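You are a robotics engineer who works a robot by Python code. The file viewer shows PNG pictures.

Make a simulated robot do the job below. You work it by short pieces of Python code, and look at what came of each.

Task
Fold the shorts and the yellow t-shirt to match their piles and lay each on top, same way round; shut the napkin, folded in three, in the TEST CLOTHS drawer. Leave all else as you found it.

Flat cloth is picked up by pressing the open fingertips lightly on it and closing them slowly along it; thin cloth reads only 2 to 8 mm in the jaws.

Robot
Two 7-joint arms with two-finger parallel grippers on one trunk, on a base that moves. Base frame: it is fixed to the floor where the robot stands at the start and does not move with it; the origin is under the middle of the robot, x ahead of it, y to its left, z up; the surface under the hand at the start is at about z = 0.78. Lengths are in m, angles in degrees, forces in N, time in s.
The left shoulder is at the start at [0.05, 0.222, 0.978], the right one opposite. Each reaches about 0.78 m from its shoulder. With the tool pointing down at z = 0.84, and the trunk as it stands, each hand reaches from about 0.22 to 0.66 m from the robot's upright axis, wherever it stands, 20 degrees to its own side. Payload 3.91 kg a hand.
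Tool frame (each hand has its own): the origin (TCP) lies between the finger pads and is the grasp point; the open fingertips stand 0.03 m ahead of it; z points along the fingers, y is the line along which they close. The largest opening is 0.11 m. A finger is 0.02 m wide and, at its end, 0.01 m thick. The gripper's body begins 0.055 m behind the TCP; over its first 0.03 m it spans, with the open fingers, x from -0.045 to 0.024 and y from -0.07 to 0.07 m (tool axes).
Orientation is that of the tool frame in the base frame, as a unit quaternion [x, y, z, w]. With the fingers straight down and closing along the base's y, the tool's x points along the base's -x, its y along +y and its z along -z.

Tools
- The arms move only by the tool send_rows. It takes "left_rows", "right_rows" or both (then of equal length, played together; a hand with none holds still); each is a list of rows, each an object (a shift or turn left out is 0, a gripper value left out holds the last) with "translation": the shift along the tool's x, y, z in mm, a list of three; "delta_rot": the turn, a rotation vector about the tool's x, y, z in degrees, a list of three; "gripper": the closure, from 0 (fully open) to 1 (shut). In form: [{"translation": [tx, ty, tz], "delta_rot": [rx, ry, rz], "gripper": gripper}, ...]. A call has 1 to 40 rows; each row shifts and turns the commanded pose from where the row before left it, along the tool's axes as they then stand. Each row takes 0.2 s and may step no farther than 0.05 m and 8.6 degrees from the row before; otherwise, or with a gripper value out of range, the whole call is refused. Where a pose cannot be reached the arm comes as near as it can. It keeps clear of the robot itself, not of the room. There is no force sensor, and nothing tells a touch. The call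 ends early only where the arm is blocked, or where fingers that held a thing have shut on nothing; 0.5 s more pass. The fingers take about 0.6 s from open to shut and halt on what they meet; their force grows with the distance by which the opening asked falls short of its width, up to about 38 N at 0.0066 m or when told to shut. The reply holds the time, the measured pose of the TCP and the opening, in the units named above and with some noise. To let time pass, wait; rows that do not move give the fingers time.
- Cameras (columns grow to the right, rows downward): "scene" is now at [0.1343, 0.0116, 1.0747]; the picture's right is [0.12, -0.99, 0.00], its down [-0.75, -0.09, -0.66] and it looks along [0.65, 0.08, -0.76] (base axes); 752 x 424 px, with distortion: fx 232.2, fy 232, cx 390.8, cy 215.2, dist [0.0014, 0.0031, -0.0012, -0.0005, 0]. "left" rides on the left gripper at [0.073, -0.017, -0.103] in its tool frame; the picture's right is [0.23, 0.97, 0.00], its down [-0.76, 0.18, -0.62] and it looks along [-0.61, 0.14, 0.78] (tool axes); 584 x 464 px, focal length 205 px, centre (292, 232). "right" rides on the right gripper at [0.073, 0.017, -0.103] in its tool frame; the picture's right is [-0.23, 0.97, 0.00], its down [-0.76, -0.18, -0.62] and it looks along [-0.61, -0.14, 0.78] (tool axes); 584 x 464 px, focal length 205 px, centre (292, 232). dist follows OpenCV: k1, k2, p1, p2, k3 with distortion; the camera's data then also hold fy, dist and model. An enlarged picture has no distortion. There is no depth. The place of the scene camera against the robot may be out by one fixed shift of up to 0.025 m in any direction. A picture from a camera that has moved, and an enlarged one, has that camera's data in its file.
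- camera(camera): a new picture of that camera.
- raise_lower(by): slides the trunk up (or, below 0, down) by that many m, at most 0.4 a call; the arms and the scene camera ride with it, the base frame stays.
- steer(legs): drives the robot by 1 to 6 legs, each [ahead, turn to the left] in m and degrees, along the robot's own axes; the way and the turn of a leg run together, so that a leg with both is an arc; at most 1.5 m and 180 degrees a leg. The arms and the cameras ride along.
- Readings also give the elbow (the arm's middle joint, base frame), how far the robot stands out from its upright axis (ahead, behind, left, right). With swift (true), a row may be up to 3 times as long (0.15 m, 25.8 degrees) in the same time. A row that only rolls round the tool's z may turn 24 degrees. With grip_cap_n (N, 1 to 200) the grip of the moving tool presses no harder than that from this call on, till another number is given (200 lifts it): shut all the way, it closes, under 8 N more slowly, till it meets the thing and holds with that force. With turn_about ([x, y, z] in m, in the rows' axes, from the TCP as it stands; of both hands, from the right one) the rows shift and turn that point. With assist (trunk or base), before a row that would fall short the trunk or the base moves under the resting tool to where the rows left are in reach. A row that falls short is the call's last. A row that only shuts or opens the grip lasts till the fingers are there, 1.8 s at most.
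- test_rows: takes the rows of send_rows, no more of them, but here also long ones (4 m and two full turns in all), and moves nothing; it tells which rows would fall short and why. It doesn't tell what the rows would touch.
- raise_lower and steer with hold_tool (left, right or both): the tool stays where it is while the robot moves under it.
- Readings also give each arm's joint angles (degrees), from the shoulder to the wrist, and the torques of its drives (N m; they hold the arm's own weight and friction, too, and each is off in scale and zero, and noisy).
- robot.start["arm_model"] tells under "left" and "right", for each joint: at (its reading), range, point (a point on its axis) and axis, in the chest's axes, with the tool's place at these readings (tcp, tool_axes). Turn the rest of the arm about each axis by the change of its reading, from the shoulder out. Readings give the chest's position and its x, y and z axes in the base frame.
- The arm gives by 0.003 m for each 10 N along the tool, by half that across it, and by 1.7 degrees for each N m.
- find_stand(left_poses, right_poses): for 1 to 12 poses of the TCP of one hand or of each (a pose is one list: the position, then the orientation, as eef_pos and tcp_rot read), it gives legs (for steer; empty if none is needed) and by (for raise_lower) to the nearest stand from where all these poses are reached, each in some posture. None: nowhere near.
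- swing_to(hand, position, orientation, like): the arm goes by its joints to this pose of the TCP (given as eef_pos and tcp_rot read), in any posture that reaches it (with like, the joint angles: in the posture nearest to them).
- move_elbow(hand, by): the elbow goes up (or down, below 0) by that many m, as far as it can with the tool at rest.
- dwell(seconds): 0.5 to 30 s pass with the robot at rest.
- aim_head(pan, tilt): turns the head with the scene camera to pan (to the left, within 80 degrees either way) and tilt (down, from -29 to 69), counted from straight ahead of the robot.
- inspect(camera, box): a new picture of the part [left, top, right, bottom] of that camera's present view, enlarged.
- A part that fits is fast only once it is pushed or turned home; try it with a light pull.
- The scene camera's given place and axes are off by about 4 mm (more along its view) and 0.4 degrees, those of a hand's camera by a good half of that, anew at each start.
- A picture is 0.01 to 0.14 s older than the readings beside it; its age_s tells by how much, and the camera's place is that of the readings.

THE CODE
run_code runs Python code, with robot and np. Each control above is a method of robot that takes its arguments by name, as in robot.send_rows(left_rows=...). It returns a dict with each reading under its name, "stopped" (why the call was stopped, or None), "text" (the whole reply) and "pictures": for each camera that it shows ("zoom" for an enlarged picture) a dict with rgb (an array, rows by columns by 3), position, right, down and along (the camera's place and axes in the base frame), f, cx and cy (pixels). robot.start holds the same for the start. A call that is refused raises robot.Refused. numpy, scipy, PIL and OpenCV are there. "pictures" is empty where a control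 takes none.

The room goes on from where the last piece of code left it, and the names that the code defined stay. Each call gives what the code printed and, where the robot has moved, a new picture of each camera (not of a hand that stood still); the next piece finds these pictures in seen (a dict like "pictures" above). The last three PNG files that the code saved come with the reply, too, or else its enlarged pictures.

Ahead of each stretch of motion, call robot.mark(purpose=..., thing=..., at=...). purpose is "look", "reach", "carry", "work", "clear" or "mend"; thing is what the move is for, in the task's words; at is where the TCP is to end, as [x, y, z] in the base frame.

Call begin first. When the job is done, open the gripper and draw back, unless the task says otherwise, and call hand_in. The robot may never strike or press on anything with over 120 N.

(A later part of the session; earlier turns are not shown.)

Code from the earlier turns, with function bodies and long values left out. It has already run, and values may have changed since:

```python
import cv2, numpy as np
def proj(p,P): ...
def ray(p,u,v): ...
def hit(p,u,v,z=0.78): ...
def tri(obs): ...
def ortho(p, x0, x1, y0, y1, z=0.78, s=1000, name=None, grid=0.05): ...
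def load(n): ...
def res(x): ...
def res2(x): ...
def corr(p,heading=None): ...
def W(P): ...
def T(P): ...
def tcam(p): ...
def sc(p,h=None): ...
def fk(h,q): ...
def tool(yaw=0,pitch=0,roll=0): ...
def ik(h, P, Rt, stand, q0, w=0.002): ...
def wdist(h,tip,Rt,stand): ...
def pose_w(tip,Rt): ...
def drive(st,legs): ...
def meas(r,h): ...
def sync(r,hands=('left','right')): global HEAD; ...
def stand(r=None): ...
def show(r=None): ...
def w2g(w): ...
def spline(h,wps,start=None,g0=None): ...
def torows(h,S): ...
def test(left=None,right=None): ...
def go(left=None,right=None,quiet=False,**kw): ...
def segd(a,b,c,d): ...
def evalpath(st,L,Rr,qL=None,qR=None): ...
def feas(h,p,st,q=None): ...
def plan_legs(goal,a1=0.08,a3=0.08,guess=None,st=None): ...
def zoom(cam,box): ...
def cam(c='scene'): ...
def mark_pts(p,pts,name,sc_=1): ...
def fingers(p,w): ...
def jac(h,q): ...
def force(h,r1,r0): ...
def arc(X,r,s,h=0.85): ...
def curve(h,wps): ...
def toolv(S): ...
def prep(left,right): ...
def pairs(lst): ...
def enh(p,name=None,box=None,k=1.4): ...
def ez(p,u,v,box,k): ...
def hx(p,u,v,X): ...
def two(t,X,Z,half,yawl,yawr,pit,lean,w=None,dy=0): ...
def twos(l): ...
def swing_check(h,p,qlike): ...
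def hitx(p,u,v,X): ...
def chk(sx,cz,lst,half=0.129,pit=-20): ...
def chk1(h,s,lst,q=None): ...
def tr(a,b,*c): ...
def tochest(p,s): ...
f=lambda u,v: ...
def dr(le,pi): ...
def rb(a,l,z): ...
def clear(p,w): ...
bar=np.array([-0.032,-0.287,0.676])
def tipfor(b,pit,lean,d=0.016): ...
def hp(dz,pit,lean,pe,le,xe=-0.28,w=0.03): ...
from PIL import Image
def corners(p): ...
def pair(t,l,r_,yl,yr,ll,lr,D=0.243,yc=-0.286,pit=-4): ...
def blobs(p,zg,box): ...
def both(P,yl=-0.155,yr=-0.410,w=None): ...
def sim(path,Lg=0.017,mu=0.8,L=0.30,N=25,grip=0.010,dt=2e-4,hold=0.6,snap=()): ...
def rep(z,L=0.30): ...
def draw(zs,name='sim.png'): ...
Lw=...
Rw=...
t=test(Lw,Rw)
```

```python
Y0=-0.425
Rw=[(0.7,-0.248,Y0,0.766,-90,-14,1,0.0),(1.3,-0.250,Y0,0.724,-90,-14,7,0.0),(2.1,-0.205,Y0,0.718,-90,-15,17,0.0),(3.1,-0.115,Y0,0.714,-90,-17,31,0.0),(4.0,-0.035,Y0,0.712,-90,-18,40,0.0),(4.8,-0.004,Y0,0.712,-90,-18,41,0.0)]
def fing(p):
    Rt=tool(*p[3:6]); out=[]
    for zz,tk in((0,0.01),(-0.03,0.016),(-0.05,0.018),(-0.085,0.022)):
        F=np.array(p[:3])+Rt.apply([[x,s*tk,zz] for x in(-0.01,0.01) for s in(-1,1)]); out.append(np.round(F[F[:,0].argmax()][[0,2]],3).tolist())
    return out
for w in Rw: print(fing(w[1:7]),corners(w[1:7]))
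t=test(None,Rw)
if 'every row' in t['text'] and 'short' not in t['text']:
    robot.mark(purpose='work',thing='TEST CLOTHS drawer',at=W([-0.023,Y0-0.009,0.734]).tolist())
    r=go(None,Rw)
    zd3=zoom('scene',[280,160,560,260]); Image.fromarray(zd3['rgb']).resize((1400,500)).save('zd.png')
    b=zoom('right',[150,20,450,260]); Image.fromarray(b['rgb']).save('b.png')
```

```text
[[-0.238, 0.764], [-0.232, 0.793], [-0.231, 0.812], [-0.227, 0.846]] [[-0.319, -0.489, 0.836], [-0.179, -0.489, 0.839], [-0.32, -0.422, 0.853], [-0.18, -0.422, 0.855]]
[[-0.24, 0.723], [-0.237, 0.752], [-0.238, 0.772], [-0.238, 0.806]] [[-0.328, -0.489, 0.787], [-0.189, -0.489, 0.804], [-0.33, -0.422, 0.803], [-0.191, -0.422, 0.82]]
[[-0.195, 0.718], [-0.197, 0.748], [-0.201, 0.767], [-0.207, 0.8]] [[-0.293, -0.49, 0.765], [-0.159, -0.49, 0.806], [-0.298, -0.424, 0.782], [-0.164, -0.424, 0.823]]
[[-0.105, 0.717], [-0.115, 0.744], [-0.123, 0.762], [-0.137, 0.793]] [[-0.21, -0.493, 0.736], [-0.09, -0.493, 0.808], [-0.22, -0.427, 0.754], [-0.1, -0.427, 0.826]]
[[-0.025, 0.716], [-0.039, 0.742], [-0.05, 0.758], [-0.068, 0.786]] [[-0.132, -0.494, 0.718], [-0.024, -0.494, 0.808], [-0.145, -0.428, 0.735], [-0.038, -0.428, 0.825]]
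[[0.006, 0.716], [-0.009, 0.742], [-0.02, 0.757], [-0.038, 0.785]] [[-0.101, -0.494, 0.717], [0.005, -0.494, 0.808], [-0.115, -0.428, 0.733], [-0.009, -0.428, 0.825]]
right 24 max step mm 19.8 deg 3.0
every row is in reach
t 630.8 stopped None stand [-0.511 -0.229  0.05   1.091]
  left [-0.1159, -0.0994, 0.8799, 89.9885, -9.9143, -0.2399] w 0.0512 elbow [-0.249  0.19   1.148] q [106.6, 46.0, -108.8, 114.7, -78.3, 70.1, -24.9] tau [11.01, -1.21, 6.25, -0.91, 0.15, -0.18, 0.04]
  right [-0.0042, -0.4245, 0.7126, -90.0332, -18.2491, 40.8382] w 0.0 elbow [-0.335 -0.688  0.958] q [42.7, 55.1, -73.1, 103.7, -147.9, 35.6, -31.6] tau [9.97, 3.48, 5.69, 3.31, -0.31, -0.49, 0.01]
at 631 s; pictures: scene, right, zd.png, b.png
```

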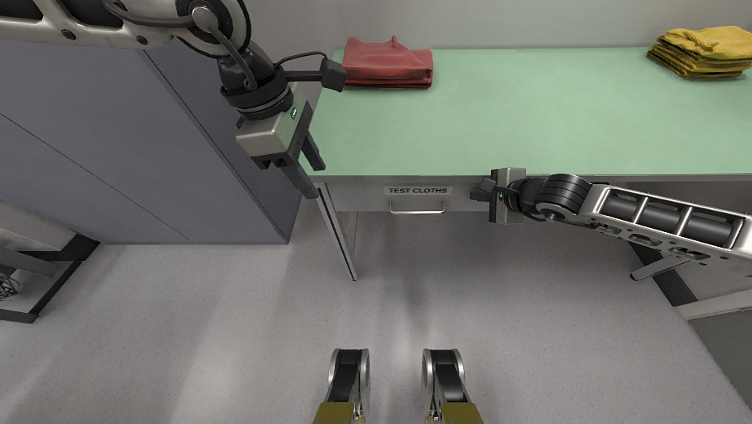

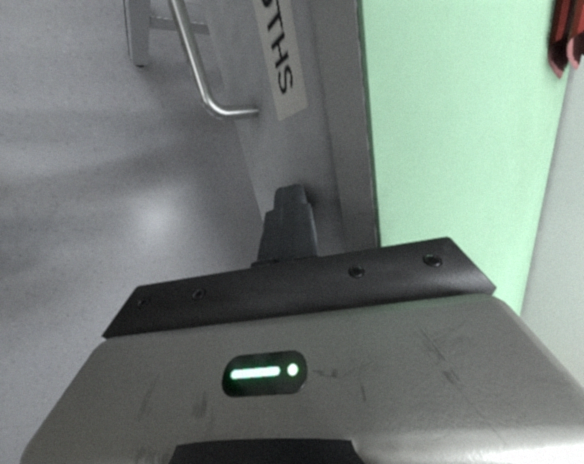

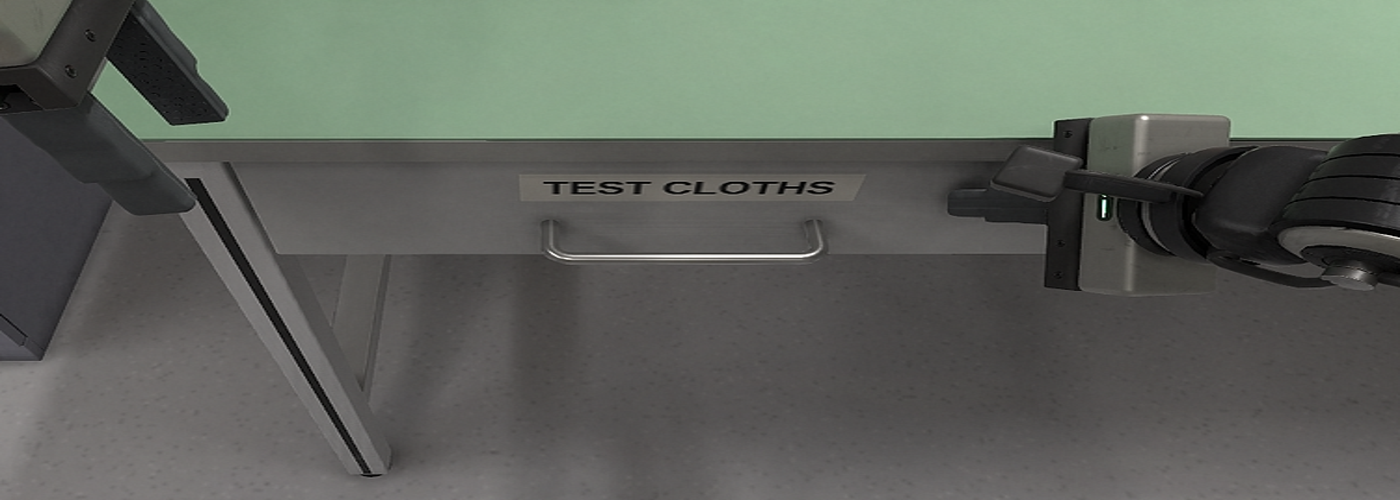

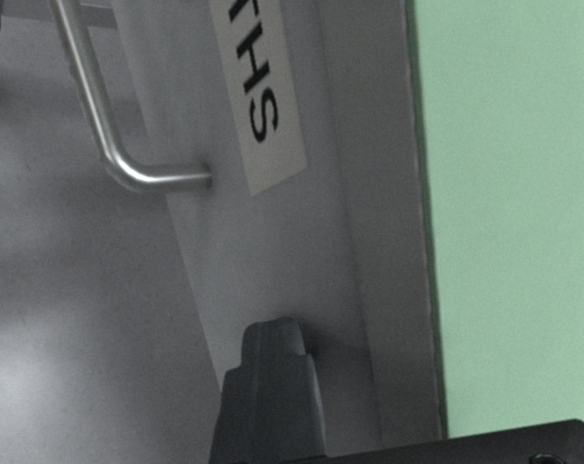

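```python
b0=zoom('right',[190,70,320,170])
r=go(None,[(0.6,-0.001,Y0,0.712,-90,-18,41,0.0)])
b1=zoom('right',[190,70,320,170]); zl_=zoom('scene',[375,178,465,222])
Image.fromarray(np.hstack([b0['rgb'],b1['rgb']])).save('b.png'); Image.fromarray(zl_['rgb']).save('zl.png'); print(bar)
```

```text
t 631.5 stopped None stand [-0.511 -0.229 -0.05   1.091]
  left [-0.1162, -0.0995, 0.88, 89.9885, -9.9143, -0.2399] w 0.0512 elbow [-0.249  0.19   1.148] q [106.6, 46.0, -108.8, 114.7, -78.3, 70.1, -24.9] tau [11.18, -1.51, 5.96, -0.84, 0.15, -0.2, 0.05]
  right [-0.0034, -0.4257, 0.7119, -90.1017, -18.2684, 40.6488] w 0.0 elbow [-0.334 -0.688  0.958] q [42.9, 55.0, -73.2, 103.3, -147.4, 35.4, -32.0] tau [11.97, 3.76, 6.35, 2.81, -0.41, -0.71, 0.0]
[-0.032 -0.287  0.676]
at 632 s; pictures: scene, b.png, zl.png
```

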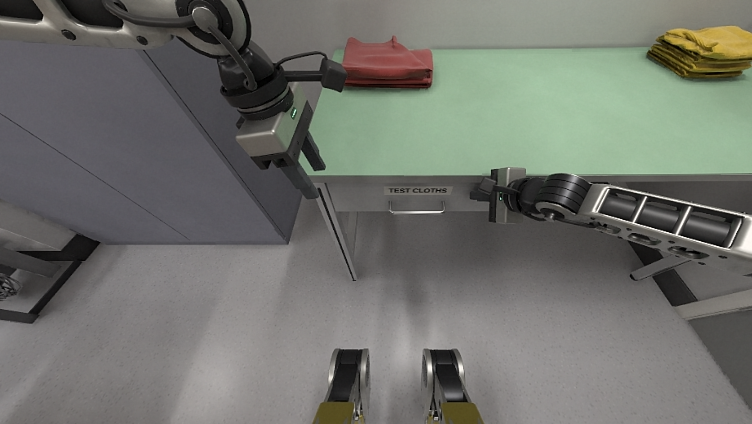

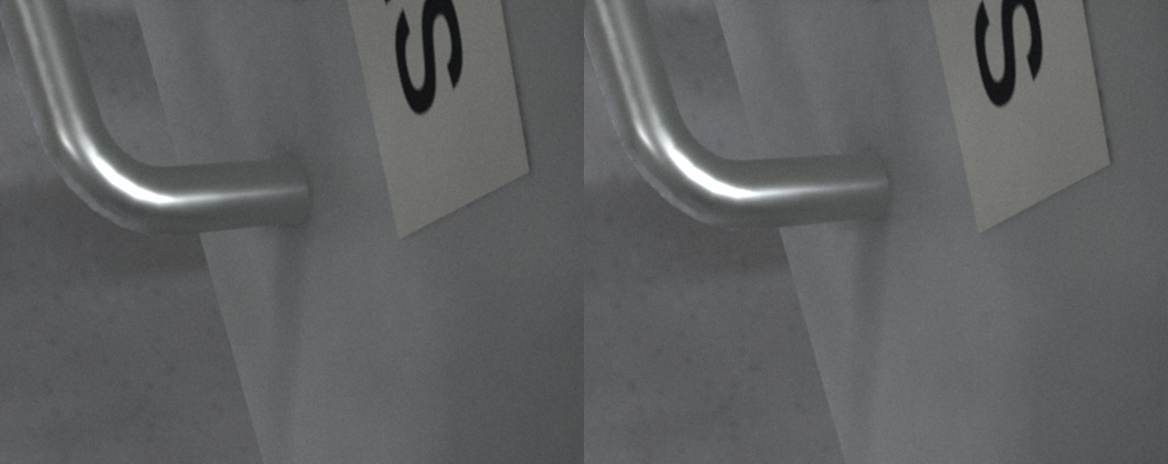

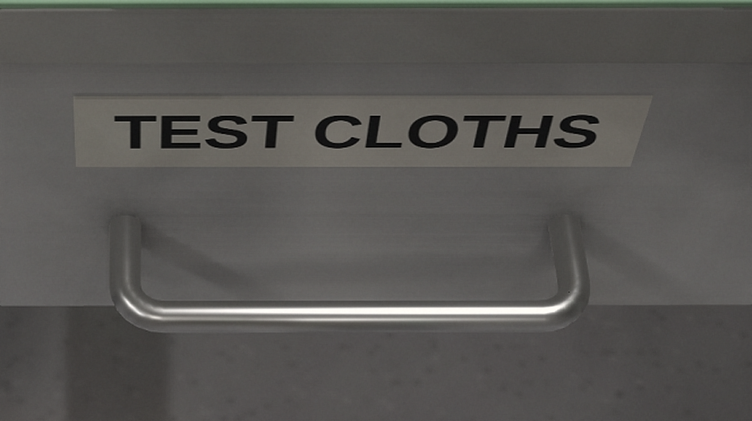

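```python
Rw=[(0.6,-0.060,Y0,0.730,-90,-18,34,0.0),(1.3,-0.115,Y0-0.01,0.790,-90,-16,18,0.05),(2.0,-0.135,Y0-0.02,0.850,-90,-14,5,0.11)]
Lw=[(2.0,-0.135,-0.07,0.880,90,-10,0,0.11)]
t=test(Lw,Rw)
if 'every row' in t['text'] and 'short' not in t['text']:
    robot.mark(purpose='clear',thing='TEST CLOTHS drawer',at=W([-0.138,Y0-0.027,0.88]).tolist())
    r=go(Lw,Rw)
    z1=zoom('scene',[325,25,450,100]); Image.fromarray(z1['rgb']).save('red.png')
    z2=zoom('scene',[632,15,752,90]); Image.fromarray(z2['rgb']).save('yel.png')
    z3=zoom('scene',[375,178,465,222]); Image.fromarray(np.vstack([zl_['rgb'],z3['rgb']])).save('zl.png')
```

```text
left 10 max step mm 4.7 deg 0.0
right 10 max step mm 25.1 deg 5.0
every row is in reach
t 633.9 stopped None stand [-0.511 -0.229  0.05   1.092]
  left [-0.1356, -0.0697, 0.8799, 89.9955, -9.9983, -0.3171] w 0.11 elbow [-0.276  0.216  1.146] q [108.3, 53.2, -110.6, 120.2, -79.2, 70.6, -26.5] tau [9.65, -1.62, 5.87, -0.92, 0.26, -0.1, 0.03]
  right [-0.1351, -0.4454, 0.8499, -89.9665, -14.2051, 4.9305] w 0.11 elbow [-0.338 -0.72   1.039] q [64.1, 66.1, -66.4, 122.8, -94.4, 81.0, -36.7] tau [9.5, 3.24, 5.48, 0.93, 0.07, -0.19, -0.06]
at 634 s; pictures: scene, right, left, red.png, yel.png, zl.png
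```

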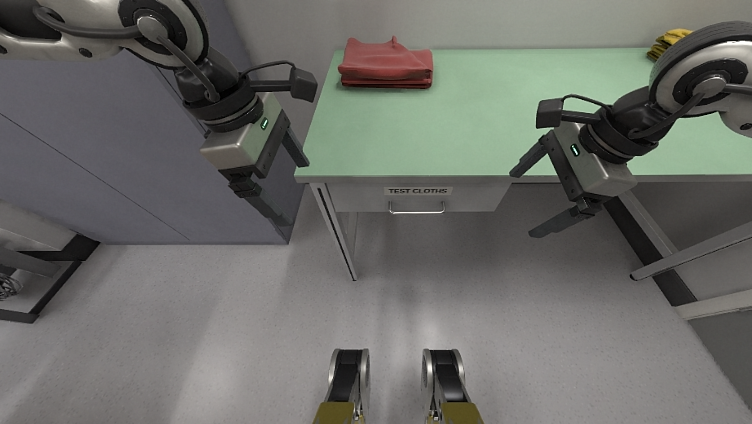

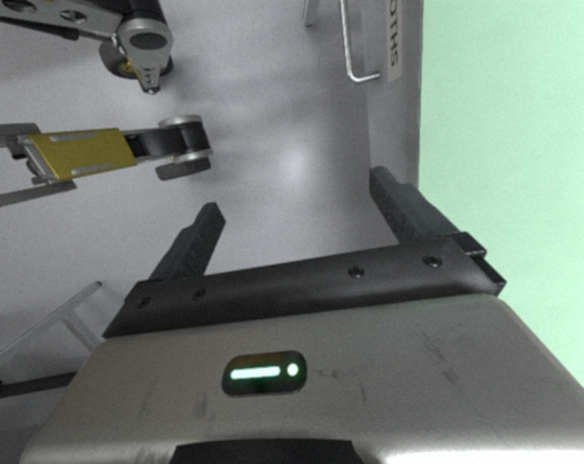

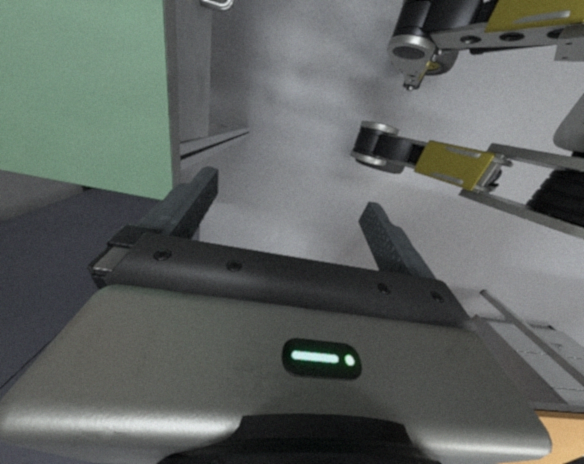

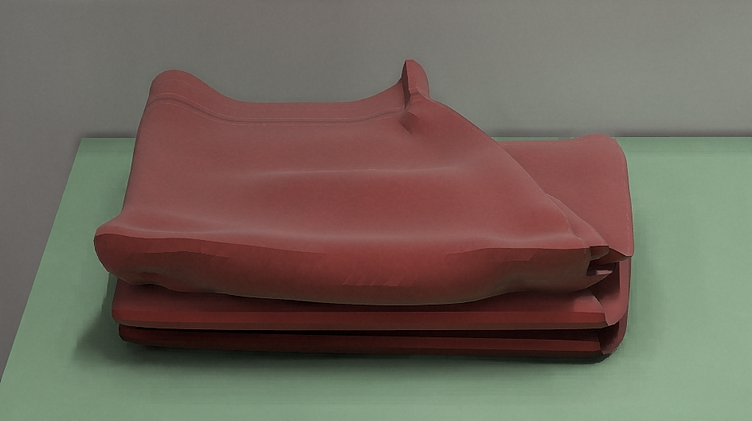

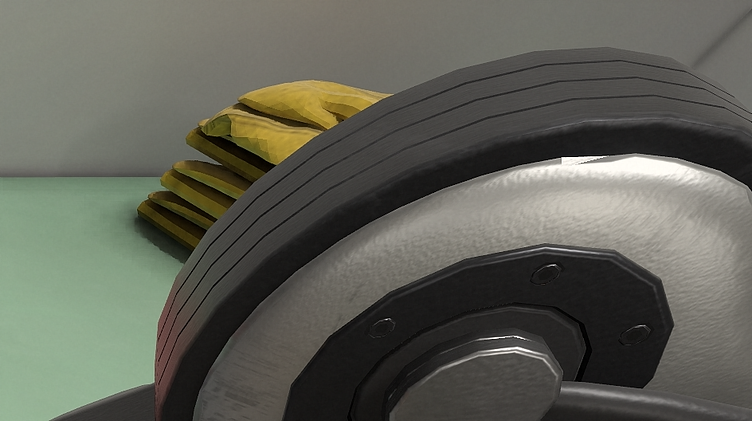

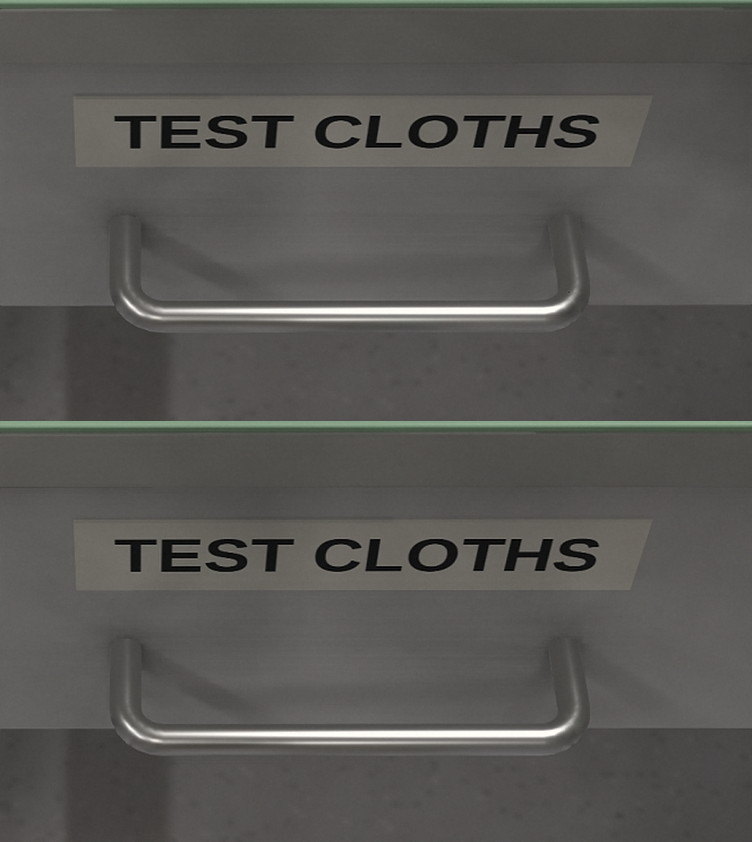

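Request:
hand_in()

```text
Handed in.
```

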